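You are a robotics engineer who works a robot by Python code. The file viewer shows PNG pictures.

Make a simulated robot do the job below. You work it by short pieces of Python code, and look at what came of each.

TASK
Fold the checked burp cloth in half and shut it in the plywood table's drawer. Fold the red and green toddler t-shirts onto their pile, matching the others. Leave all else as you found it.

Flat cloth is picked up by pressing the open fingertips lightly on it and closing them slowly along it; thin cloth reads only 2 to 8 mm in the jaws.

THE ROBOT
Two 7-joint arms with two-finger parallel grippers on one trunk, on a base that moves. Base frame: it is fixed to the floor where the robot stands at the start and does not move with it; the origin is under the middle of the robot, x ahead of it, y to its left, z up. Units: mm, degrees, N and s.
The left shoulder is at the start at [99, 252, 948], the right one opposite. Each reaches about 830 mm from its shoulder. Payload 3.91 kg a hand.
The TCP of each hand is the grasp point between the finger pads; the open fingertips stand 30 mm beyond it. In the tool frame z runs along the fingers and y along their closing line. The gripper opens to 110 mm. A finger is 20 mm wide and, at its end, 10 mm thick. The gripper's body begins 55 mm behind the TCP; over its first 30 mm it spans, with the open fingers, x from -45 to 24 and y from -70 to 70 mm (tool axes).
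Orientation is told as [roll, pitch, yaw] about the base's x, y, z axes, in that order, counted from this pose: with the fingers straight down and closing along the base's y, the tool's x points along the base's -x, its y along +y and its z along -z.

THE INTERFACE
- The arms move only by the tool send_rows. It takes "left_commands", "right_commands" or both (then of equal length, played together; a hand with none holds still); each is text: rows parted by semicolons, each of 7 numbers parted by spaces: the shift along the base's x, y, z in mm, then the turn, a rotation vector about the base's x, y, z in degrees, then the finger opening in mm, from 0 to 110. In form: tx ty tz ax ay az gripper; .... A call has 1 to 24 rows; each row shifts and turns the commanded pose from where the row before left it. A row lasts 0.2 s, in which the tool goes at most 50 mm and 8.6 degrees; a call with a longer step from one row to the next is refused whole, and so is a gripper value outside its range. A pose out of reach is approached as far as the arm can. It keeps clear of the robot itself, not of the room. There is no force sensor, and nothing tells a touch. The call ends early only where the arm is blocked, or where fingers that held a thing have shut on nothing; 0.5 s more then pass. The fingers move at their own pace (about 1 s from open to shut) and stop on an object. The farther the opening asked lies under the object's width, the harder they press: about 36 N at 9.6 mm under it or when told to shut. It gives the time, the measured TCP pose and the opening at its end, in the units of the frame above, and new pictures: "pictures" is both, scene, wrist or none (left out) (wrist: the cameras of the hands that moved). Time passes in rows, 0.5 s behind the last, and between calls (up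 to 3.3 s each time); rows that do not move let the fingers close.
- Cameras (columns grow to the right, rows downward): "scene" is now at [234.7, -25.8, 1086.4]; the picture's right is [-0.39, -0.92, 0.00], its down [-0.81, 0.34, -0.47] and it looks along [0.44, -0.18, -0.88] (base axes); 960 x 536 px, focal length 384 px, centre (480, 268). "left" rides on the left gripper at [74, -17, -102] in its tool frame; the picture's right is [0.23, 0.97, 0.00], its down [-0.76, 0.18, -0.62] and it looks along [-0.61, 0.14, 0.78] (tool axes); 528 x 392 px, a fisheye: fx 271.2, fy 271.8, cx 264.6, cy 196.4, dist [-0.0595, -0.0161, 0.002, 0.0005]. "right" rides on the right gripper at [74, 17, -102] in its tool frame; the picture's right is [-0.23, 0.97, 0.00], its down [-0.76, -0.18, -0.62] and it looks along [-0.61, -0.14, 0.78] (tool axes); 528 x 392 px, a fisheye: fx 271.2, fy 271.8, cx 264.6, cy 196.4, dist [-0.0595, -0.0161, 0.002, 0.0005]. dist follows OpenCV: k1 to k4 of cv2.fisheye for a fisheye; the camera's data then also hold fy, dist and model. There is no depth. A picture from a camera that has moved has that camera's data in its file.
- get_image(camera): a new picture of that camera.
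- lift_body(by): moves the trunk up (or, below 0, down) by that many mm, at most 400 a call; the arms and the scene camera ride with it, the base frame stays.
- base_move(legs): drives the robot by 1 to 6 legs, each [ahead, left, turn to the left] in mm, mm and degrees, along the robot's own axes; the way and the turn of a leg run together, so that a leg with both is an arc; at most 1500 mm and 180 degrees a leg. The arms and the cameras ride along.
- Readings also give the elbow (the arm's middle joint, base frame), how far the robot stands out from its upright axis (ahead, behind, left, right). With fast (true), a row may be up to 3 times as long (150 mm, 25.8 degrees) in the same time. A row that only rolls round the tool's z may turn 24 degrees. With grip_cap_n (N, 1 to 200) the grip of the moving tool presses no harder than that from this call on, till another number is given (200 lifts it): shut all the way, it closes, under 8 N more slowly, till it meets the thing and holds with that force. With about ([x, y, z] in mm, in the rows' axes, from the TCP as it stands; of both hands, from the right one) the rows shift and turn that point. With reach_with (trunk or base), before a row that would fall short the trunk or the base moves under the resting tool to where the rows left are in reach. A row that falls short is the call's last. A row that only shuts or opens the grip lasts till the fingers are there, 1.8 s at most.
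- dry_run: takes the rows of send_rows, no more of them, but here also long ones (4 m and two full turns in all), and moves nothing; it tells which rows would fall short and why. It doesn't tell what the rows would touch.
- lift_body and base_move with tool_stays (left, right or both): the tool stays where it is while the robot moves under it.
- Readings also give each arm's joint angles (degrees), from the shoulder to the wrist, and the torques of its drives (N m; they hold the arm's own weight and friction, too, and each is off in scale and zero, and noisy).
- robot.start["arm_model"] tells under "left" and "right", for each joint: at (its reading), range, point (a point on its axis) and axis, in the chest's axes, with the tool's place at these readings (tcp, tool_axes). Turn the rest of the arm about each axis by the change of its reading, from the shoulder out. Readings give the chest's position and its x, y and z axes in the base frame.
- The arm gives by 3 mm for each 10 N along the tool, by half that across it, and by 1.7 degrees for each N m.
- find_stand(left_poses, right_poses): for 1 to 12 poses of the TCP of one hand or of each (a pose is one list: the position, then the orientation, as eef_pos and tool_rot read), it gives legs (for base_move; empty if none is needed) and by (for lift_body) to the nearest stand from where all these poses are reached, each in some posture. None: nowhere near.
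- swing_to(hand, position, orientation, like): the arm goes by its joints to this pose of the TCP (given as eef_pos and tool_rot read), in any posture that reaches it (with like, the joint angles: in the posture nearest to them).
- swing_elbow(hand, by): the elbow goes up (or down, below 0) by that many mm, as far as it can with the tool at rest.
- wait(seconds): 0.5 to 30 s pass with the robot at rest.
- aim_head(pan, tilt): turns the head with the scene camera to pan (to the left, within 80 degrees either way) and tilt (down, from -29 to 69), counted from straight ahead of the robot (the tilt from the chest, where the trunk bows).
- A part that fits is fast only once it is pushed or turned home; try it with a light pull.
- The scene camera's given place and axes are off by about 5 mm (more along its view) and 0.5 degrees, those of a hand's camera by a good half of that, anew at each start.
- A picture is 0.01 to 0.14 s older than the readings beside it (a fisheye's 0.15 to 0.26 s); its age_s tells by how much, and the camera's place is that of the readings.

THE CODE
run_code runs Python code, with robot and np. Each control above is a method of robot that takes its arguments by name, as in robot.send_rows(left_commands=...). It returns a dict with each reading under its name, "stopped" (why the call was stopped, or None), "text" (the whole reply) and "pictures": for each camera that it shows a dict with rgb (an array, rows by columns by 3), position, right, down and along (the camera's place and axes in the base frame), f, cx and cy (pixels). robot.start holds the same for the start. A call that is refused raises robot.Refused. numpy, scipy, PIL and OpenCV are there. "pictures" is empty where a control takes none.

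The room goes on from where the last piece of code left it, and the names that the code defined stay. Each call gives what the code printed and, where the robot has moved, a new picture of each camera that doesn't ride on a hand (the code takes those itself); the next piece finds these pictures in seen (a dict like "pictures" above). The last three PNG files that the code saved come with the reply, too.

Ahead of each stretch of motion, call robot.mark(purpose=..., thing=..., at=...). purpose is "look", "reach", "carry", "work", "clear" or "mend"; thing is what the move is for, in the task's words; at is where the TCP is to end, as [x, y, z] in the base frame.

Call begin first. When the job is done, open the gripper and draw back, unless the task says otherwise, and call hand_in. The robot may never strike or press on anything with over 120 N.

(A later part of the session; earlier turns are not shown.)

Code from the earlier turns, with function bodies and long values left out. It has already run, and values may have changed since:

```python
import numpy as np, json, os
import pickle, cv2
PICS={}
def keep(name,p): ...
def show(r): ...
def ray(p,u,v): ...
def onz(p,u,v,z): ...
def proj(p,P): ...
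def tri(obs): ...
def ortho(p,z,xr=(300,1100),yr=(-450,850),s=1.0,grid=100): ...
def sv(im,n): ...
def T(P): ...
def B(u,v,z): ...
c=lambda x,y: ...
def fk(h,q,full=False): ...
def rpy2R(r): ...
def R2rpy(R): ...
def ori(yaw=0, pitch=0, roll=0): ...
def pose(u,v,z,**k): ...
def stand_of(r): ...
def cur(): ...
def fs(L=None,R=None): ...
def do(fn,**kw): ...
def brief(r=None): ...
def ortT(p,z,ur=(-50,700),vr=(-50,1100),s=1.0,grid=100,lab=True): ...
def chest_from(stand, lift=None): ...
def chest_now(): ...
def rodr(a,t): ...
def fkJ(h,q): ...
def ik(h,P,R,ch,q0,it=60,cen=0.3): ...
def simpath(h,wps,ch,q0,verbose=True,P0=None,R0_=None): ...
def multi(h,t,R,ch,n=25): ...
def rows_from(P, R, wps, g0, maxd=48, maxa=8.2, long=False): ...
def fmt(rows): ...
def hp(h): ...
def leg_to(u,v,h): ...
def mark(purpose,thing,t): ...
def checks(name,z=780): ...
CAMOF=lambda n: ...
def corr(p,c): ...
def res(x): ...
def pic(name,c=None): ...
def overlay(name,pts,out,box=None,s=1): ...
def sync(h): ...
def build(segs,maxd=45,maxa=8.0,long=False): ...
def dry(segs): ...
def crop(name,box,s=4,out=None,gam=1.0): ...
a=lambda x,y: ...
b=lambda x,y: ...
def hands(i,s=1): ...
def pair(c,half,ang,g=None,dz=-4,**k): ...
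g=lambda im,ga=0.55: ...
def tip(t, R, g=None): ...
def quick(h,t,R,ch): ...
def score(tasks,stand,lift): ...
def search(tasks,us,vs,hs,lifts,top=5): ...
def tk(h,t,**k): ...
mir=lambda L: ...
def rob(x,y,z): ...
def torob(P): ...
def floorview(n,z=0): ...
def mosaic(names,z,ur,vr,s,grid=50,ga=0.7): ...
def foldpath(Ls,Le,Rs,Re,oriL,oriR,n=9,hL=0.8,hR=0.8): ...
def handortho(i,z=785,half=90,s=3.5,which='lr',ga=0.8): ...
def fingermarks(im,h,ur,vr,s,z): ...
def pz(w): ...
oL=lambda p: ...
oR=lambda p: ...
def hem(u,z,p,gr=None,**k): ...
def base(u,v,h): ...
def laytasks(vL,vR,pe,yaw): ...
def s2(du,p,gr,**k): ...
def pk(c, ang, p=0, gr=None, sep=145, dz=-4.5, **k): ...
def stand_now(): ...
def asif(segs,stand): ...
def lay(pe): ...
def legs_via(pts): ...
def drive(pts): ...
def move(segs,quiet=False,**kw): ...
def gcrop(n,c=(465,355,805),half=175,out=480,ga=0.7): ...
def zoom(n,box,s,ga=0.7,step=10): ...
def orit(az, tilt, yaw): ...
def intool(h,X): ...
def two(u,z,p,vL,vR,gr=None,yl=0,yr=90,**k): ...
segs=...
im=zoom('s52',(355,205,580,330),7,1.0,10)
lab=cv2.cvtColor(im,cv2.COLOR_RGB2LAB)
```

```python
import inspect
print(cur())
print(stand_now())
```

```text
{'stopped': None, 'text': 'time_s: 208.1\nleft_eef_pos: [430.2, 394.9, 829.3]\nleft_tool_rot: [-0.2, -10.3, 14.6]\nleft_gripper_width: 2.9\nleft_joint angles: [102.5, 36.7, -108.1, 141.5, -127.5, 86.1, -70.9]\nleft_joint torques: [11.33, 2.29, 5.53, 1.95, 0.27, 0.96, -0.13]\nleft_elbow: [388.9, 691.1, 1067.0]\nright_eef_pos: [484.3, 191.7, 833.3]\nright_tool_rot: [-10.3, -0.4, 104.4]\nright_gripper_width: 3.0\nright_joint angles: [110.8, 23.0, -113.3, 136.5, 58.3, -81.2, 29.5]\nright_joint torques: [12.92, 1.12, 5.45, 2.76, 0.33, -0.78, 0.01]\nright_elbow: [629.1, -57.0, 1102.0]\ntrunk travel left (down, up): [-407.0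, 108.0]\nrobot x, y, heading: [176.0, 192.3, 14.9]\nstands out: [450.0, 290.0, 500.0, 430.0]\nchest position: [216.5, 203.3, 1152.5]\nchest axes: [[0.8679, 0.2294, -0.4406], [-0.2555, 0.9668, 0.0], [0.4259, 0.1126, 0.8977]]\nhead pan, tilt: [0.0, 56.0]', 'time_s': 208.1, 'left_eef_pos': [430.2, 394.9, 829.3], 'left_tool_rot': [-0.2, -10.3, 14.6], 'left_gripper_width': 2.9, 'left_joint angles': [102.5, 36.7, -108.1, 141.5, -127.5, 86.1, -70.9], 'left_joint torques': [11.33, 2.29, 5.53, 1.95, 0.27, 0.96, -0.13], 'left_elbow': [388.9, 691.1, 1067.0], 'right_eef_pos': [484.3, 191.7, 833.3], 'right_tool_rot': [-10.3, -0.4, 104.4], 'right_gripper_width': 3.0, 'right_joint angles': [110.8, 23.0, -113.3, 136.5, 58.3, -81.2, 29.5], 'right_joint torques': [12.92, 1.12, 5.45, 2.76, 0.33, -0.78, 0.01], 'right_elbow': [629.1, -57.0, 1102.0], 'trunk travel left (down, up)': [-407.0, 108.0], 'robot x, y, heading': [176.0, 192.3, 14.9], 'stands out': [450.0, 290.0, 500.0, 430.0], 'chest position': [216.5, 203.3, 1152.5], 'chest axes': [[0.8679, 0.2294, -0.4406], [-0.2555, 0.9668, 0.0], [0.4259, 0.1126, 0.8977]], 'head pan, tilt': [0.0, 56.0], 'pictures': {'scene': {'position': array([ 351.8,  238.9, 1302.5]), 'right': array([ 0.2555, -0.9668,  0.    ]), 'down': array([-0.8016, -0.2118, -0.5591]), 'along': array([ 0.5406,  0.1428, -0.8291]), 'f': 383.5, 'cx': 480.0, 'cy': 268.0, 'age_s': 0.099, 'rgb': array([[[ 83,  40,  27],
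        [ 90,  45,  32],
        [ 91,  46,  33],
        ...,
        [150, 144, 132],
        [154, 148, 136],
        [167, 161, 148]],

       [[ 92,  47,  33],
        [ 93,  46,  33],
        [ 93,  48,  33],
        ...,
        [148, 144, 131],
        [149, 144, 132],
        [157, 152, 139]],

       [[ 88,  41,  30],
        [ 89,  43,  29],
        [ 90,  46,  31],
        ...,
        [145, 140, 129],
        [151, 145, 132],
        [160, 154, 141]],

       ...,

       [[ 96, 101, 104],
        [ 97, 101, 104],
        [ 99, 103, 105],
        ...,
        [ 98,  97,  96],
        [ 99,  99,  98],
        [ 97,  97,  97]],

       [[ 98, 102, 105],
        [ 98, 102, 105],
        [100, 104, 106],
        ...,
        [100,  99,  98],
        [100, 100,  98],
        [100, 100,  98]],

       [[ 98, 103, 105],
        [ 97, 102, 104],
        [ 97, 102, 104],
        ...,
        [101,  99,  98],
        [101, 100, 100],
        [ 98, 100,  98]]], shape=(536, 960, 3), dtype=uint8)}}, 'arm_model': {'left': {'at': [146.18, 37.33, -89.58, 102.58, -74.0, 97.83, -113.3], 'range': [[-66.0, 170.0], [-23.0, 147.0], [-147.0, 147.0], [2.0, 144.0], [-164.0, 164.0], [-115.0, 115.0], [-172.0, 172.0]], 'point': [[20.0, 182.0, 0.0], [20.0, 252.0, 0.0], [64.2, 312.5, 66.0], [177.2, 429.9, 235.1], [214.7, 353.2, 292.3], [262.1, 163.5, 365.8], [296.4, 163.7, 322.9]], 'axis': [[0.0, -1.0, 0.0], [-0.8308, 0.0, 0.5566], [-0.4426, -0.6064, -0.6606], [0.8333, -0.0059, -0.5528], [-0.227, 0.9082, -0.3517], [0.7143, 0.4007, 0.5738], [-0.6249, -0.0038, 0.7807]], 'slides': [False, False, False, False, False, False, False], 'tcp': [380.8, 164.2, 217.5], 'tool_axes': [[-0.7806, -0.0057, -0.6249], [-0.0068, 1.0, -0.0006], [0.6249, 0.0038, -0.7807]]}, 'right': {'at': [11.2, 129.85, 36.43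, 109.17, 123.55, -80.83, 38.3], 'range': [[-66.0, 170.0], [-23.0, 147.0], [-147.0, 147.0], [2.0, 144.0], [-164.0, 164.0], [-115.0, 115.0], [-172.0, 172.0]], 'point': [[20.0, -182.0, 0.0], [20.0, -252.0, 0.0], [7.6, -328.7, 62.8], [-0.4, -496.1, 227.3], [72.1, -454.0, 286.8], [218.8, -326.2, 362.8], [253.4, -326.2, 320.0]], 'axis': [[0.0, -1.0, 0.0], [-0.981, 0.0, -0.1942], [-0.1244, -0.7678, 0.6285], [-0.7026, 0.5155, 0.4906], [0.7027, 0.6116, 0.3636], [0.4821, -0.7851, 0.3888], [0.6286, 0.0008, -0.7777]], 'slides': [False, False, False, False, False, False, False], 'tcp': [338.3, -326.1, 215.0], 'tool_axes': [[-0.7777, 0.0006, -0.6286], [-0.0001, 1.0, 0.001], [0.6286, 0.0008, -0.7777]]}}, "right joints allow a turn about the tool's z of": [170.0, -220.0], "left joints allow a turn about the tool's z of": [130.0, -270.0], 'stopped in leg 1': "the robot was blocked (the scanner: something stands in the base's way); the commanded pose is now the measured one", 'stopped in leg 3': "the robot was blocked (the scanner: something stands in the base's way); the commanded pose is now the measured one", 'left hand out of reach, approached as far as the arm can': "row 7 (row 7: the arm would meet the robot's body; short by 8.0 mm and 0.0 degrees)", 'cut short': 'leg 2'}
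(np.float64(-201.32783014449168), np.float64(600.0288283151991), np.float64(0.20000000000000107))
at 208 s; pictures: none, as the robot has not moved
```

```python
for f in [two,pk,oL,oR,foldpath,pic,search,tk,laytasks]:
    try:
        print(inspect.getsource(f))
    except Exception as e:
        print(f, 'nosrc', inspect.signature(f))
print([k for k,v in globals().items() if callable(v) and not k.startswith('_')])
pic('s53');pic('l53');pic('r53')
sv(g(cv2.resize(PICS['s53']['rgb'],None,fx=1.6,fy=1.6,interpolation=cv2.INTER_CUBIC),0.8),'scene.png')
hands(53,1.4)
sv(mosaic(['s53'],785,(0,560),(380,900),1.8,50,0.7),'ort.png')
```

```text
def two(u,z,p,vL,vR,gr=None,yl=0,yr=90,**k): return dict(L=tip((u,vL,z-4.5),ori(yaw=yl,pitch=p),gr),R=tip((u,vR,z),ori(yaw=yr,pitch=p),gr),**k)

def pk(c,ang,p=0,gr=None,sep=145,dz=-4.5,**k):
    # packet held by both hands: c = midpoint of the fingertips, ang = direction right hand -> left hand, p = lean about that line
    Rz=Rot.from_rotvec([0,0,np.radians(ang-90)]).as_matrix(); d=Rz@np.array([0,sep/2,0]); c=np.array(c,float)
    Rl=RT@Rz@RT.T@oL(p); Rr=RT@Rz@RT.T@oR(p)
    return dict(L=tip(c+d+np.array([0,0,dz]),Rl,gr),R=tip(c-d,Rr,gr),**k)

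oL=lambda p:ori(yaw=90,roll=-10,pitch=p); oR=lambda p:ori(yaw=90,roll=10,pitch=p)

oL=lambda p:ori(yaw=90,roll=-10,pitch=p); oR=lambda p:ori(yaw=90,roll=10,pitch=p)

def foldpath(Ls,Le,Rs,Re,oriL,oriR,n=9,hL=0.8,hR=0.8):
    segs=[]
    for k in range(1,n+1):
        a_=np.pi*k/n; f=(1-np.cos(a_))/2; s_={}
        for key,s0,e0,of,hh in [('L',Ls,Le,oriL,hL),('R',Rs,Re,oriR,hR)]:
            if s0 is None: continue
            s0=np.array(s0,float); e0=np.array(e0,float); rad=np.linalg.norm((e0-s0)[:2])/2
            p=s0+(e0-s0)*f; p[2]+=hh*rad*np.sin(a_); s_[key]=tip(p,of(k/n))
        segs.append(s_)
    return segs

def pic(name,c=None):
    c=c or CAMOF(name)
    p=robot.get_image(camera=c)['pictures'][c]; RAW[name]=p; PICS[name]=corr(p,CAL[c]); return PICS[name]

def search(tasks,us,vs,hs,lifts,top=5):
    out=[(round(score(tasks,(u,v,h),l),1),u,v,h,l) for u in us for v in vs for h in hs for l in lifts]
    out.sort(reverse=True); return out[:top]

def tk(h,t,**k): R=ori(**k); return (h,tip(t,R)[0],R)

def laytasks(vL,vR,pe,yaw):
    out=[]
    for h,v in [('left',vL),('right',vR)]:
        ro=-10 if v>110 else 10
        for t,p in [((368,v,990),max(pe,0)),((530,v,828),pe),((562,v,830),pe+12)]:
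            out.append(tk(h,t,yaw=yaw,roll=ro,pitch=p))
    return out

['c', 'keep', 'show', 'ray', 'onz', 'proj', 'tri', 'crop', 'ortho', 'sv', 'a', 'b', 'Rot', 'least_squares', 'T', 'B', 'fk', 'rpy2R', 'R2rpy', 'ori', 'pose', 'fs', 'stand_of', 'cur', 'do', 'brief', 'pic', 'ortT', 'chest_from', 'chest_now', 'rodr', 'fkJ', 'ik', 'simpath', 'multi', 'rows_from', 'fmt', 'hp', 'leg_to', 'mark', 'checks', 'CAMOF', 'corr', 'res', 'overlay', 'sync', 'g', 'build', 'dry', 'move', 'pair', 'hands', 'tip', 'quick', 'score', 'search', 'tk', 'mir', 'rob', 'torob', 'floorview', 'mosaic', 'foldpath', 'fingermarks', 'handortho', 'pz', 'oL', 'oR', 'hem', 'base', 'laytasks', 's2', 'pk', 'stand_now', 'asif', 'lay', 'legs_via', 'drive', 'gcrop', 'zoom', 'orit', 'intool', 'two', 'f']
at 210 s; pictures: scene.png, hands.png, ort.png
```

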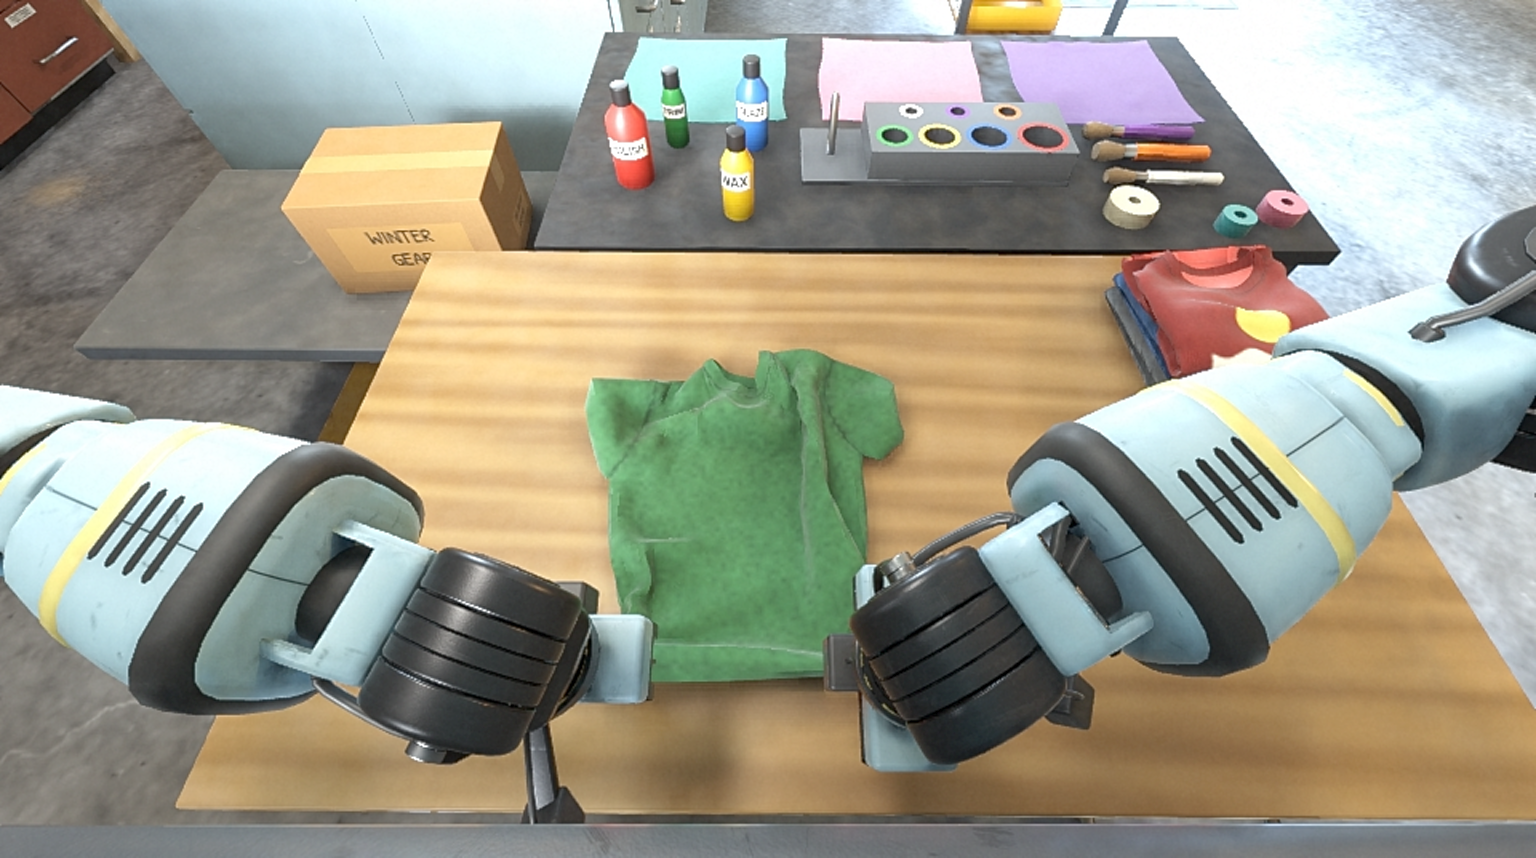

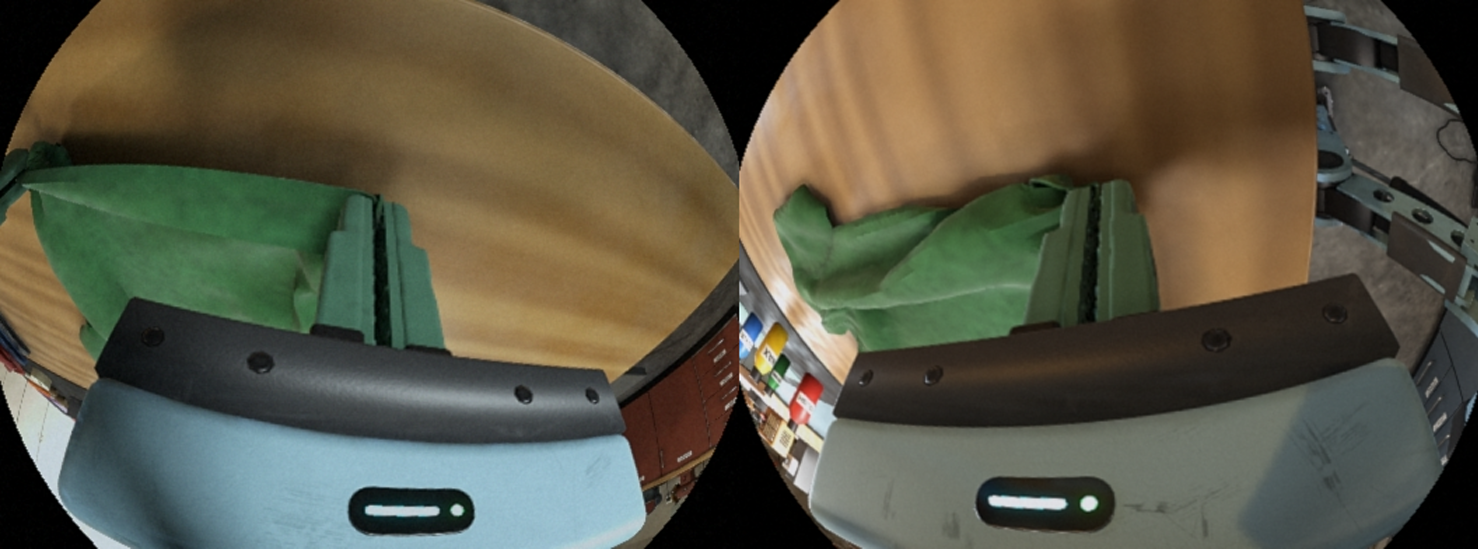

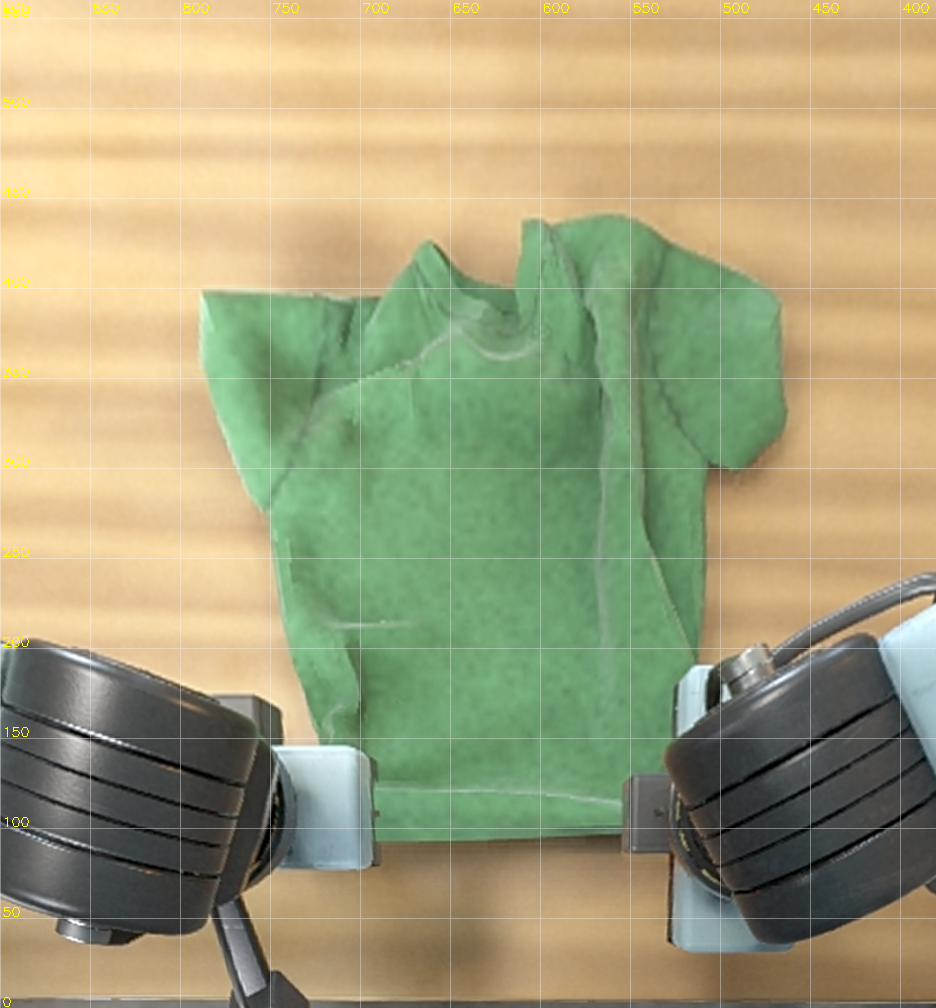

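```python
print(list(PICS.keys()))
names=[n for n in PICS if n.startswith('s')]
def sheet(ns,w=480,cols=4,ga=0.8):
    ims=[]
    for n in ns:
        im=PICS[n]['rgb']; h=int(w*im.shape[0]/im.shape[1]); im=np.ascontiguousarray(g(cv2.resize(im,(w,h),interpolation=cv2.INTER_AREA),ga)); cv2.putText(im,n,(5,18),0,0.6,(255,255,0),2); ims.append(im)
    while len(ims)%cols: ims.append(np.zeros_like(ims[0]))
    return np.vstack([np.hstack(ims[i:i+cols]) for i in range(0,len(ims),cols)])
sv(sheet(names[-16:]),'sheet.png')
sv(sheet(names[:8]),'sheet0.png')
sv(zoom('s53',(400,200,560,300),8,0.7),'z.png')
```

```text
['s0', 's1', 'left0', 'right0', 's2', 's3', 'l3', 'r3', 'r4', 'r5', 's6', 'r6', 'l6', 's7', 's8', 'l8', 'r8', 's9', 'l9', 'r9', 's10', 'l10', 'r10', 's11', 'l11', 'r11', 's12', 'l12', 'r12', 's13', 'l13', 'r13', 's14', 'l14', 'r14', 's15', 'l15', 'r15', 's16', 's17', 'r17', 's18', 'r18', 'l18', 's19', 'l19', 'r19', 's20', 'l20', 'r20', 'l21', 'r21', 's22', 'l22', 'r22', 's23', 'l23', 'r23', 's24', 'l24', 'r24', 's25', 'l25', 'r25', 's26', 'l26', 'r26', 's27', 'l27', 'r27', 's28', 'l28', 'r28', 's29', 'l29', 'r29', 's30', 'l30', 'r30', 's31', 's32', 'l32', 'r32', 's33', 'l33', 'r33', 's34', 'l34', 'r34', 'l35', 'r35', 's36', 'l36', 'r36', 's37', 'l37', 'r37', 's38', 'l38', 'r38', 's39', 'l39', 'r39', 's40', 'l40', 'r40', 's41', 'l41', 'r41', 's42', 'l42', 'r42', 's43', 'l43', 'r43', 's44', 'l44', 'r44', 'r45', 'r46', 'l46', 's46', 's47', 'l47', 'r47', 's48', 'l48', 'r48', 'l49', 'l50', 's51', 'l51', 'r51', 's52', 'l52', 'r52', 's53', 'l53', 'r53']
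at 210 s; pictures: sheet.png, sheet0.png, z.png
```

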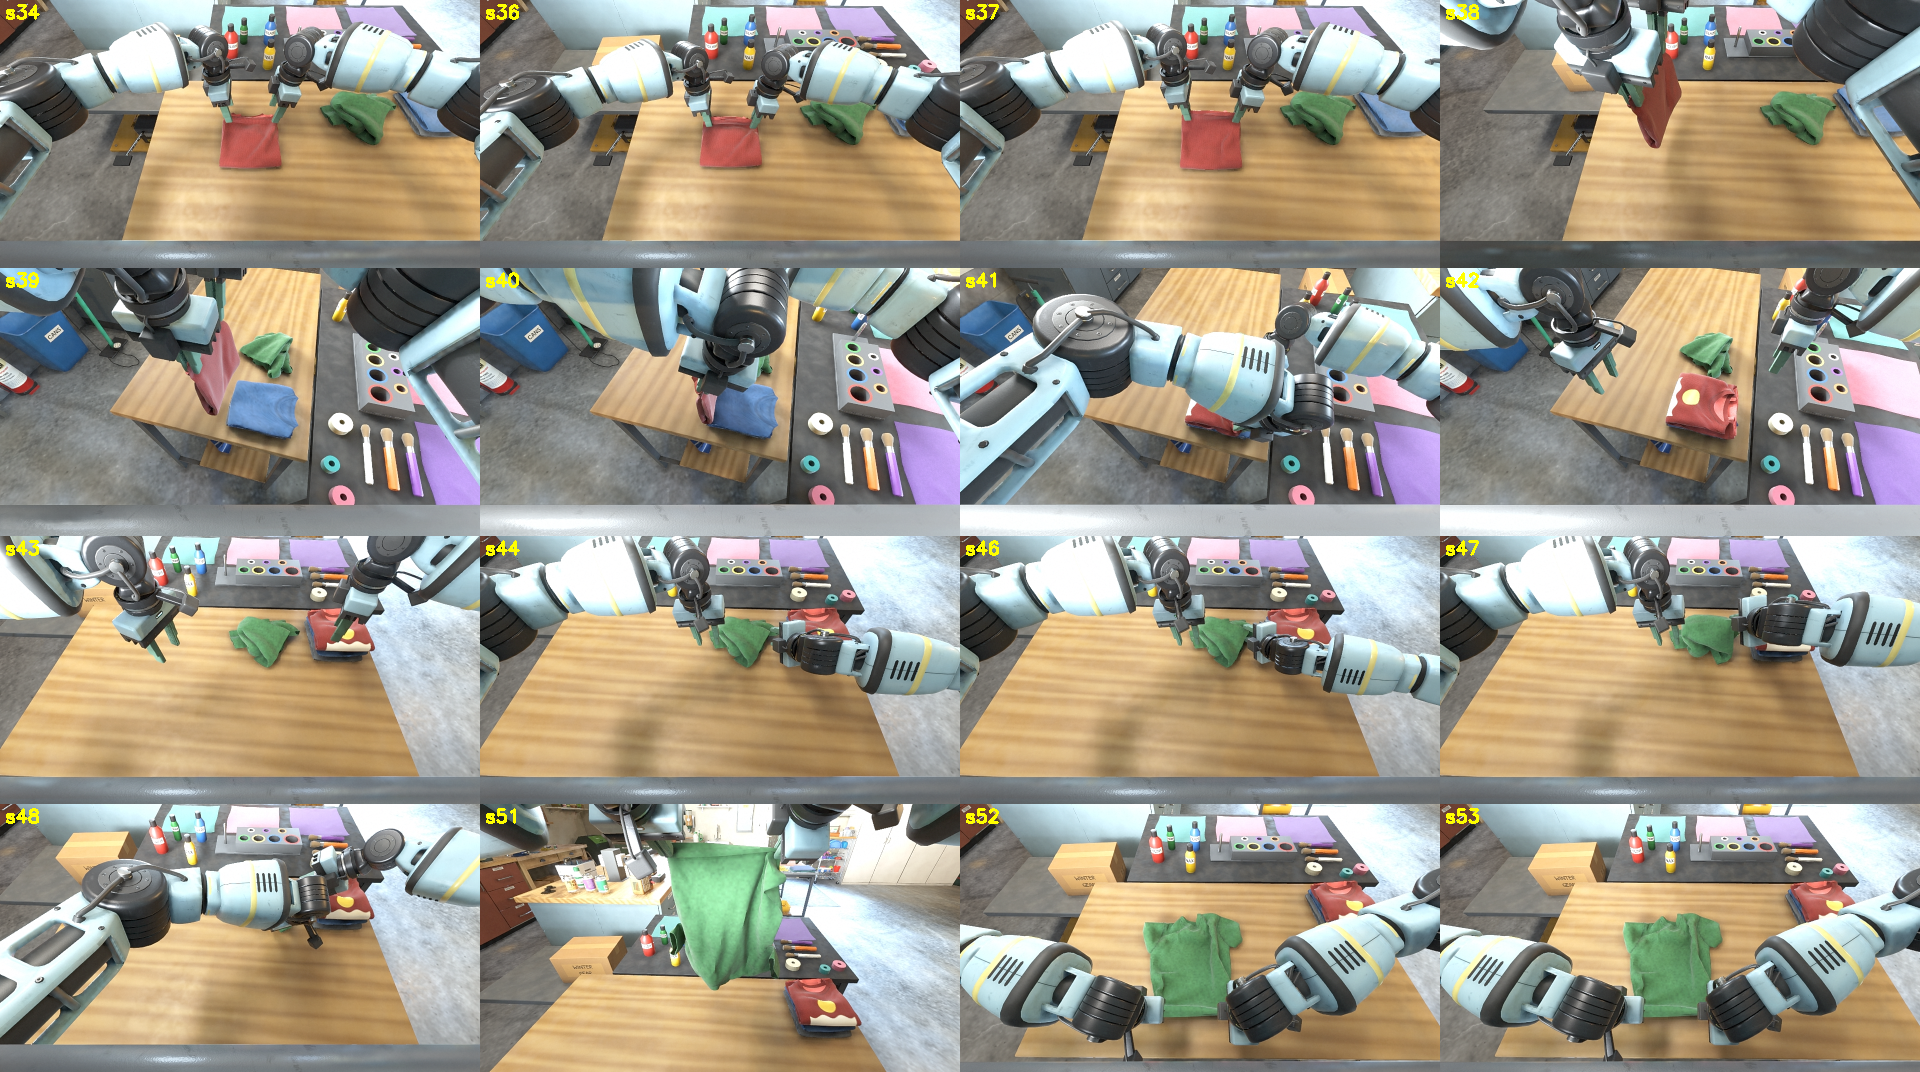

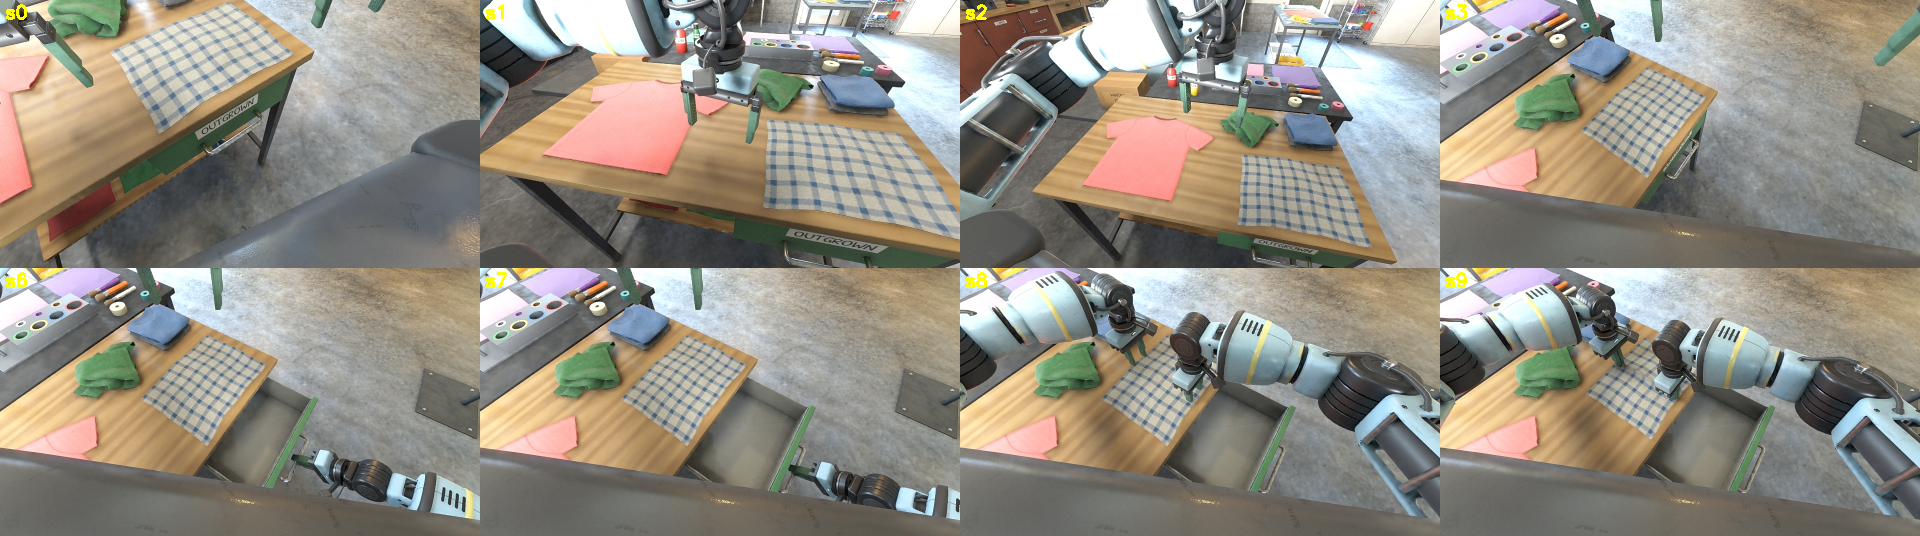

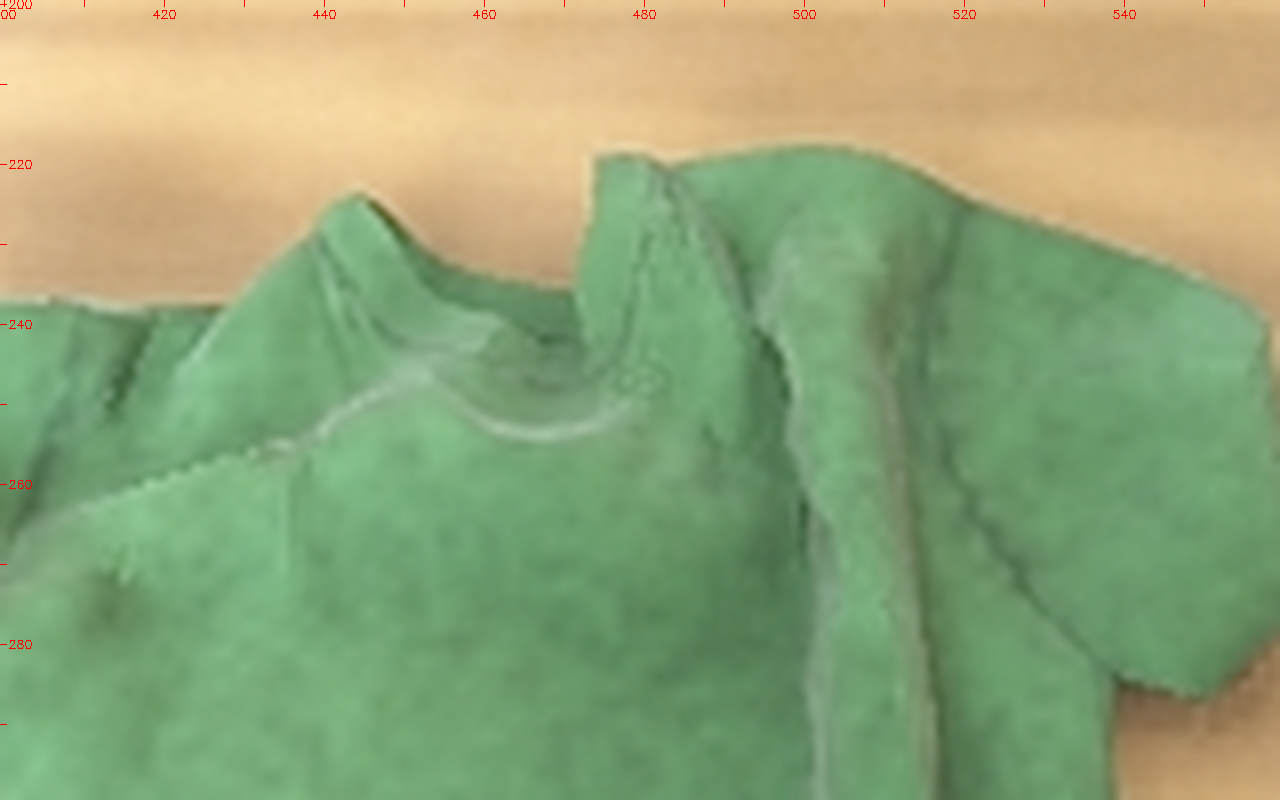

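```python
sv(sheet(names[8:24]),'sheet.png')
sv(zoom('s51',(330,60,680,400),3.5,0.7,20),'z.png')
sv(mosaic(['s2'],783,(0,560),(480,1040),1.8,50,1.2),'ort.png')
```

```text
at 210 s; pictures: sheet.png, z.png, ort.png
```

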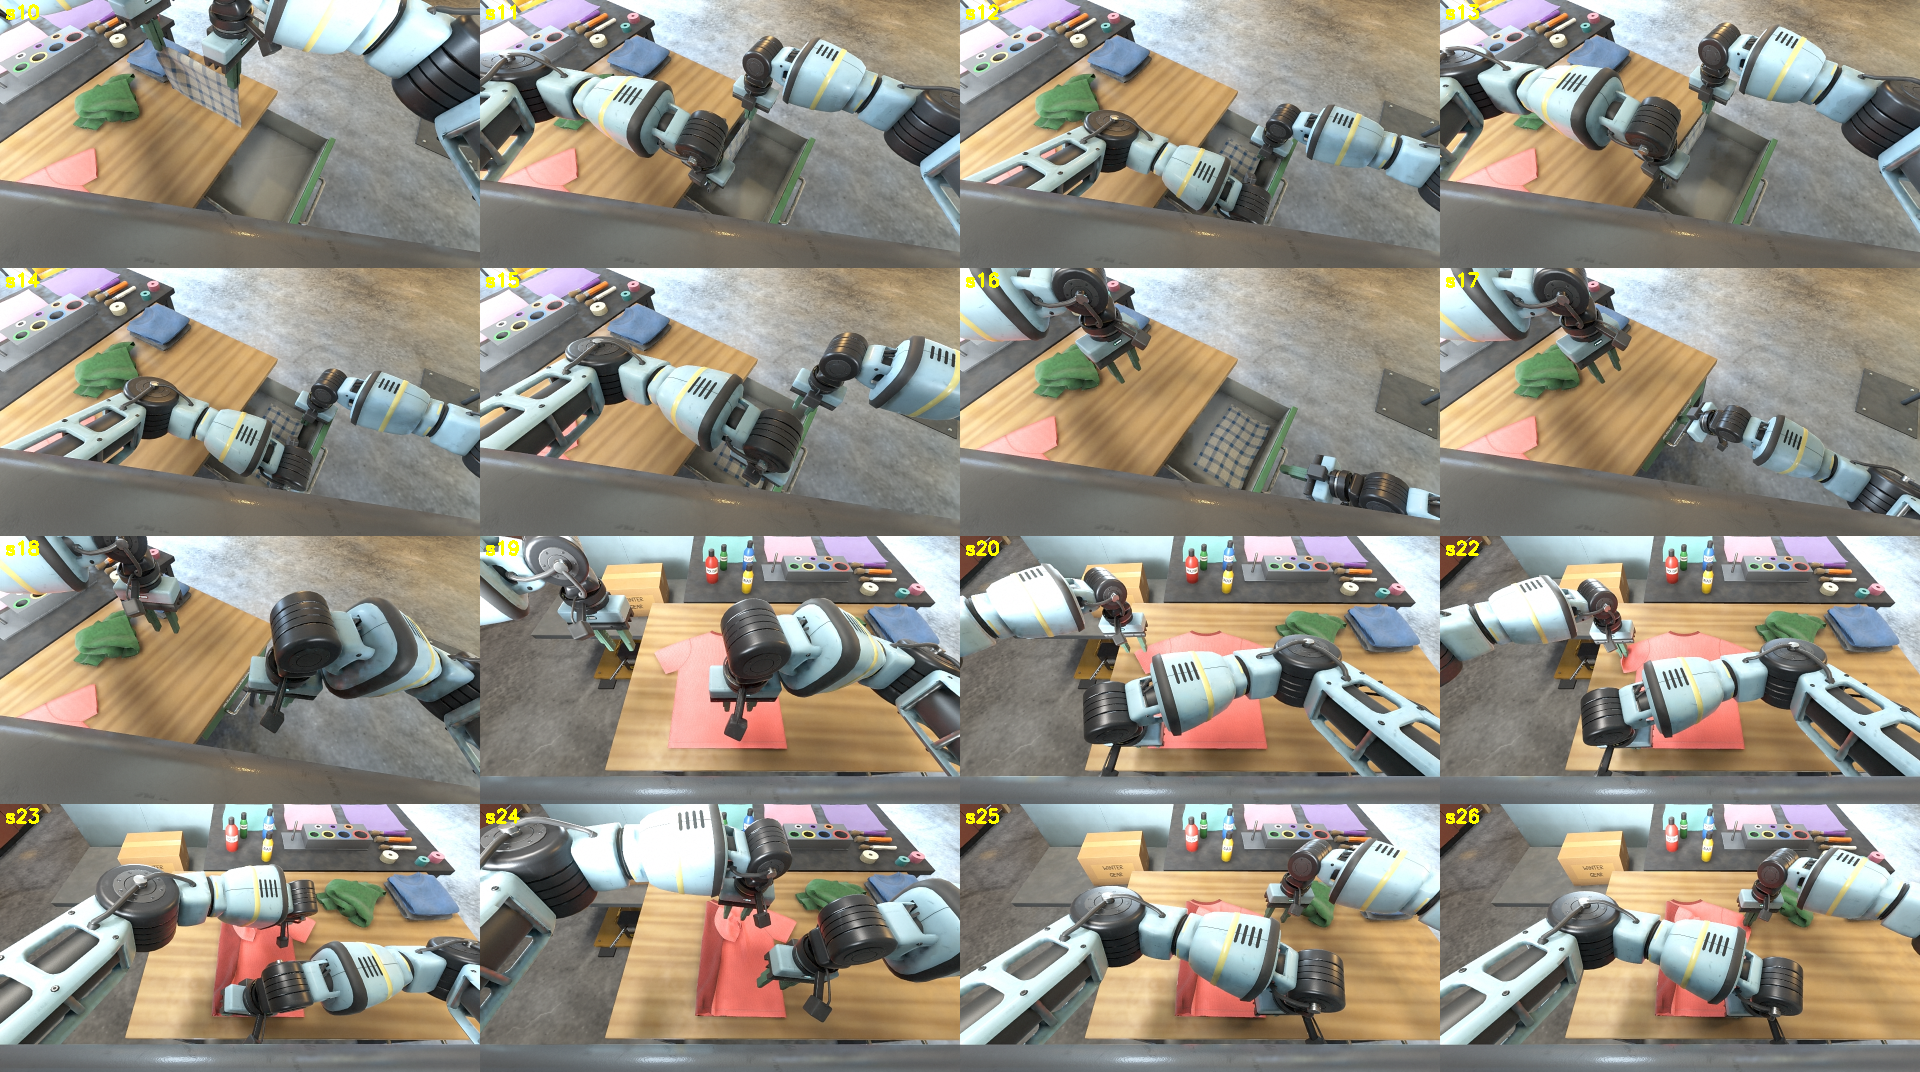

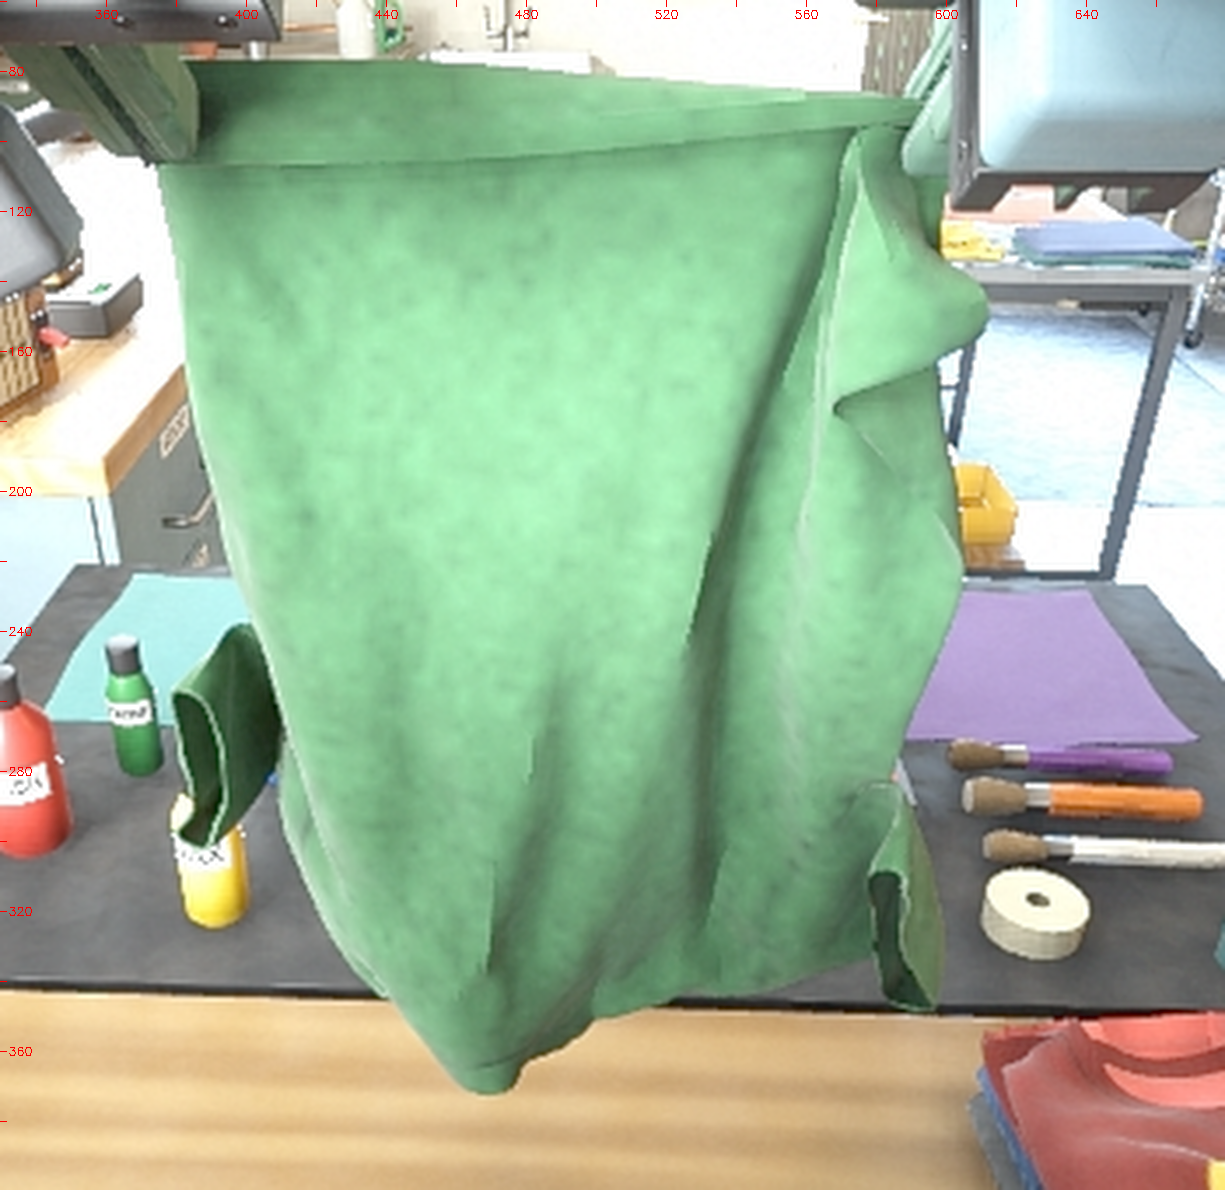

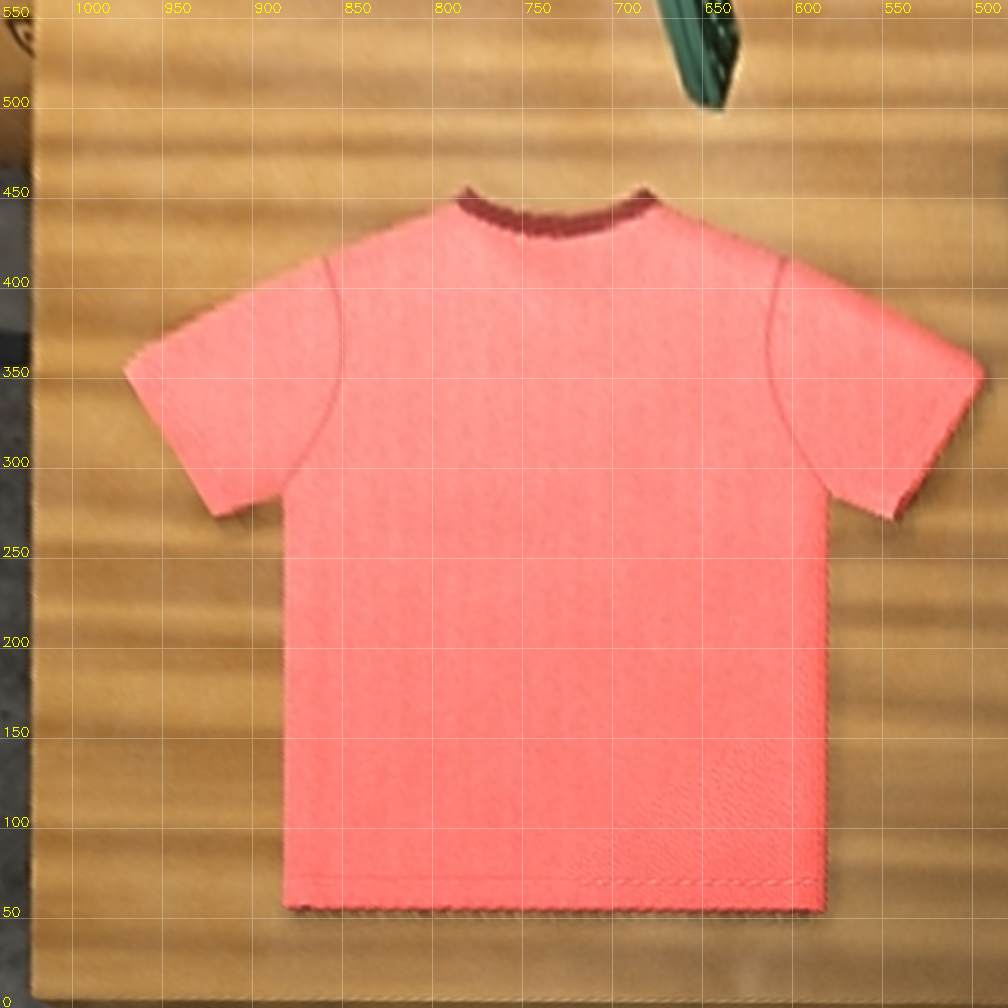

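```python
RLs=ori(yaw=90,roll=-6,pitch=4); RRs=ori(yaw=68,roll=6,pitch=4)
segs=[dict(L=tip((100,732,803),ori(yaw=0,pitch=10),22),R=tip((100,520,807),ori(yaw=90,pitch=10),22),n=2),
      dict(L=tip((112,732,850),ori(yaw=6,pitch=10),30),R=tip((112,520,850),ori(yaw=90,pitch=10),30),n=2),
      dict(L=tip((200,728,880),ori(yaw=40,pitch=8),42),R=tip((210,522,880),ori(yaw=84,pitch=8),42)),
      dict(L=tip((340,718,875),ori(yaw=82,roll=-5,pitch=5),42),R=tip((365,528,875),ori(yaw=72,roll=5,pitch=5),42)),
      dict(L=tip((383,716,845),RLs,42),R=tip((414,532,845),RRs,42),n=2)]
dry(segs)
```

```text
DRY every row is in reach
at 210 s; pictures: scene
```

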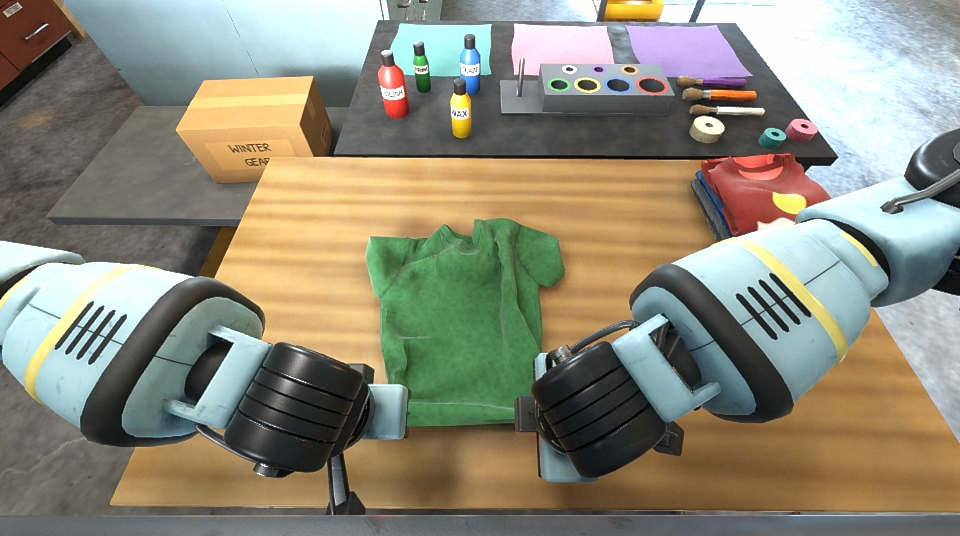

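```python
mark('clear','green t-shirt',tip((112,732,850),ori(yaw=6,pitch=10))[0])
r=move(segs[:2],quiet=True)
if r:
    mark('reach','green t-shirt',tip((383,716,845),RLs)[0])
    r=move(segs[2:])
pic('s54');pic('l54');pic('r54')
hands(54,1.8)
handortho(54,788,110,3.5)
sv(mosaic(['s54'],785,(0,560),(380,900),1.8,50,0.7),'ort.png')
```

```text
left T [381.2 719.1 874.4] dev [ 0.3 -0.  -0.4] ang 0.3 g 42.6 q [ 104.   26.  -86.   80. -100.   80.  -36.] tau [19.52, 1.1, 8.8, 0.8, 0.16, -0.14, -0.09]
right T [412.3 529.5 874.4] dev [ 0.4  0.6 -0.4] ang 0.4 g 42.8 q [112.  15. -98.  66.  90. -73. -16.] tau [21.43, 0.51, 7.39, 0.16, -0.08, 0.1, 0.04]
t 214.3 rows 13
at 214 s; pictures: scene, hands.png, ho.png, ort.png
```

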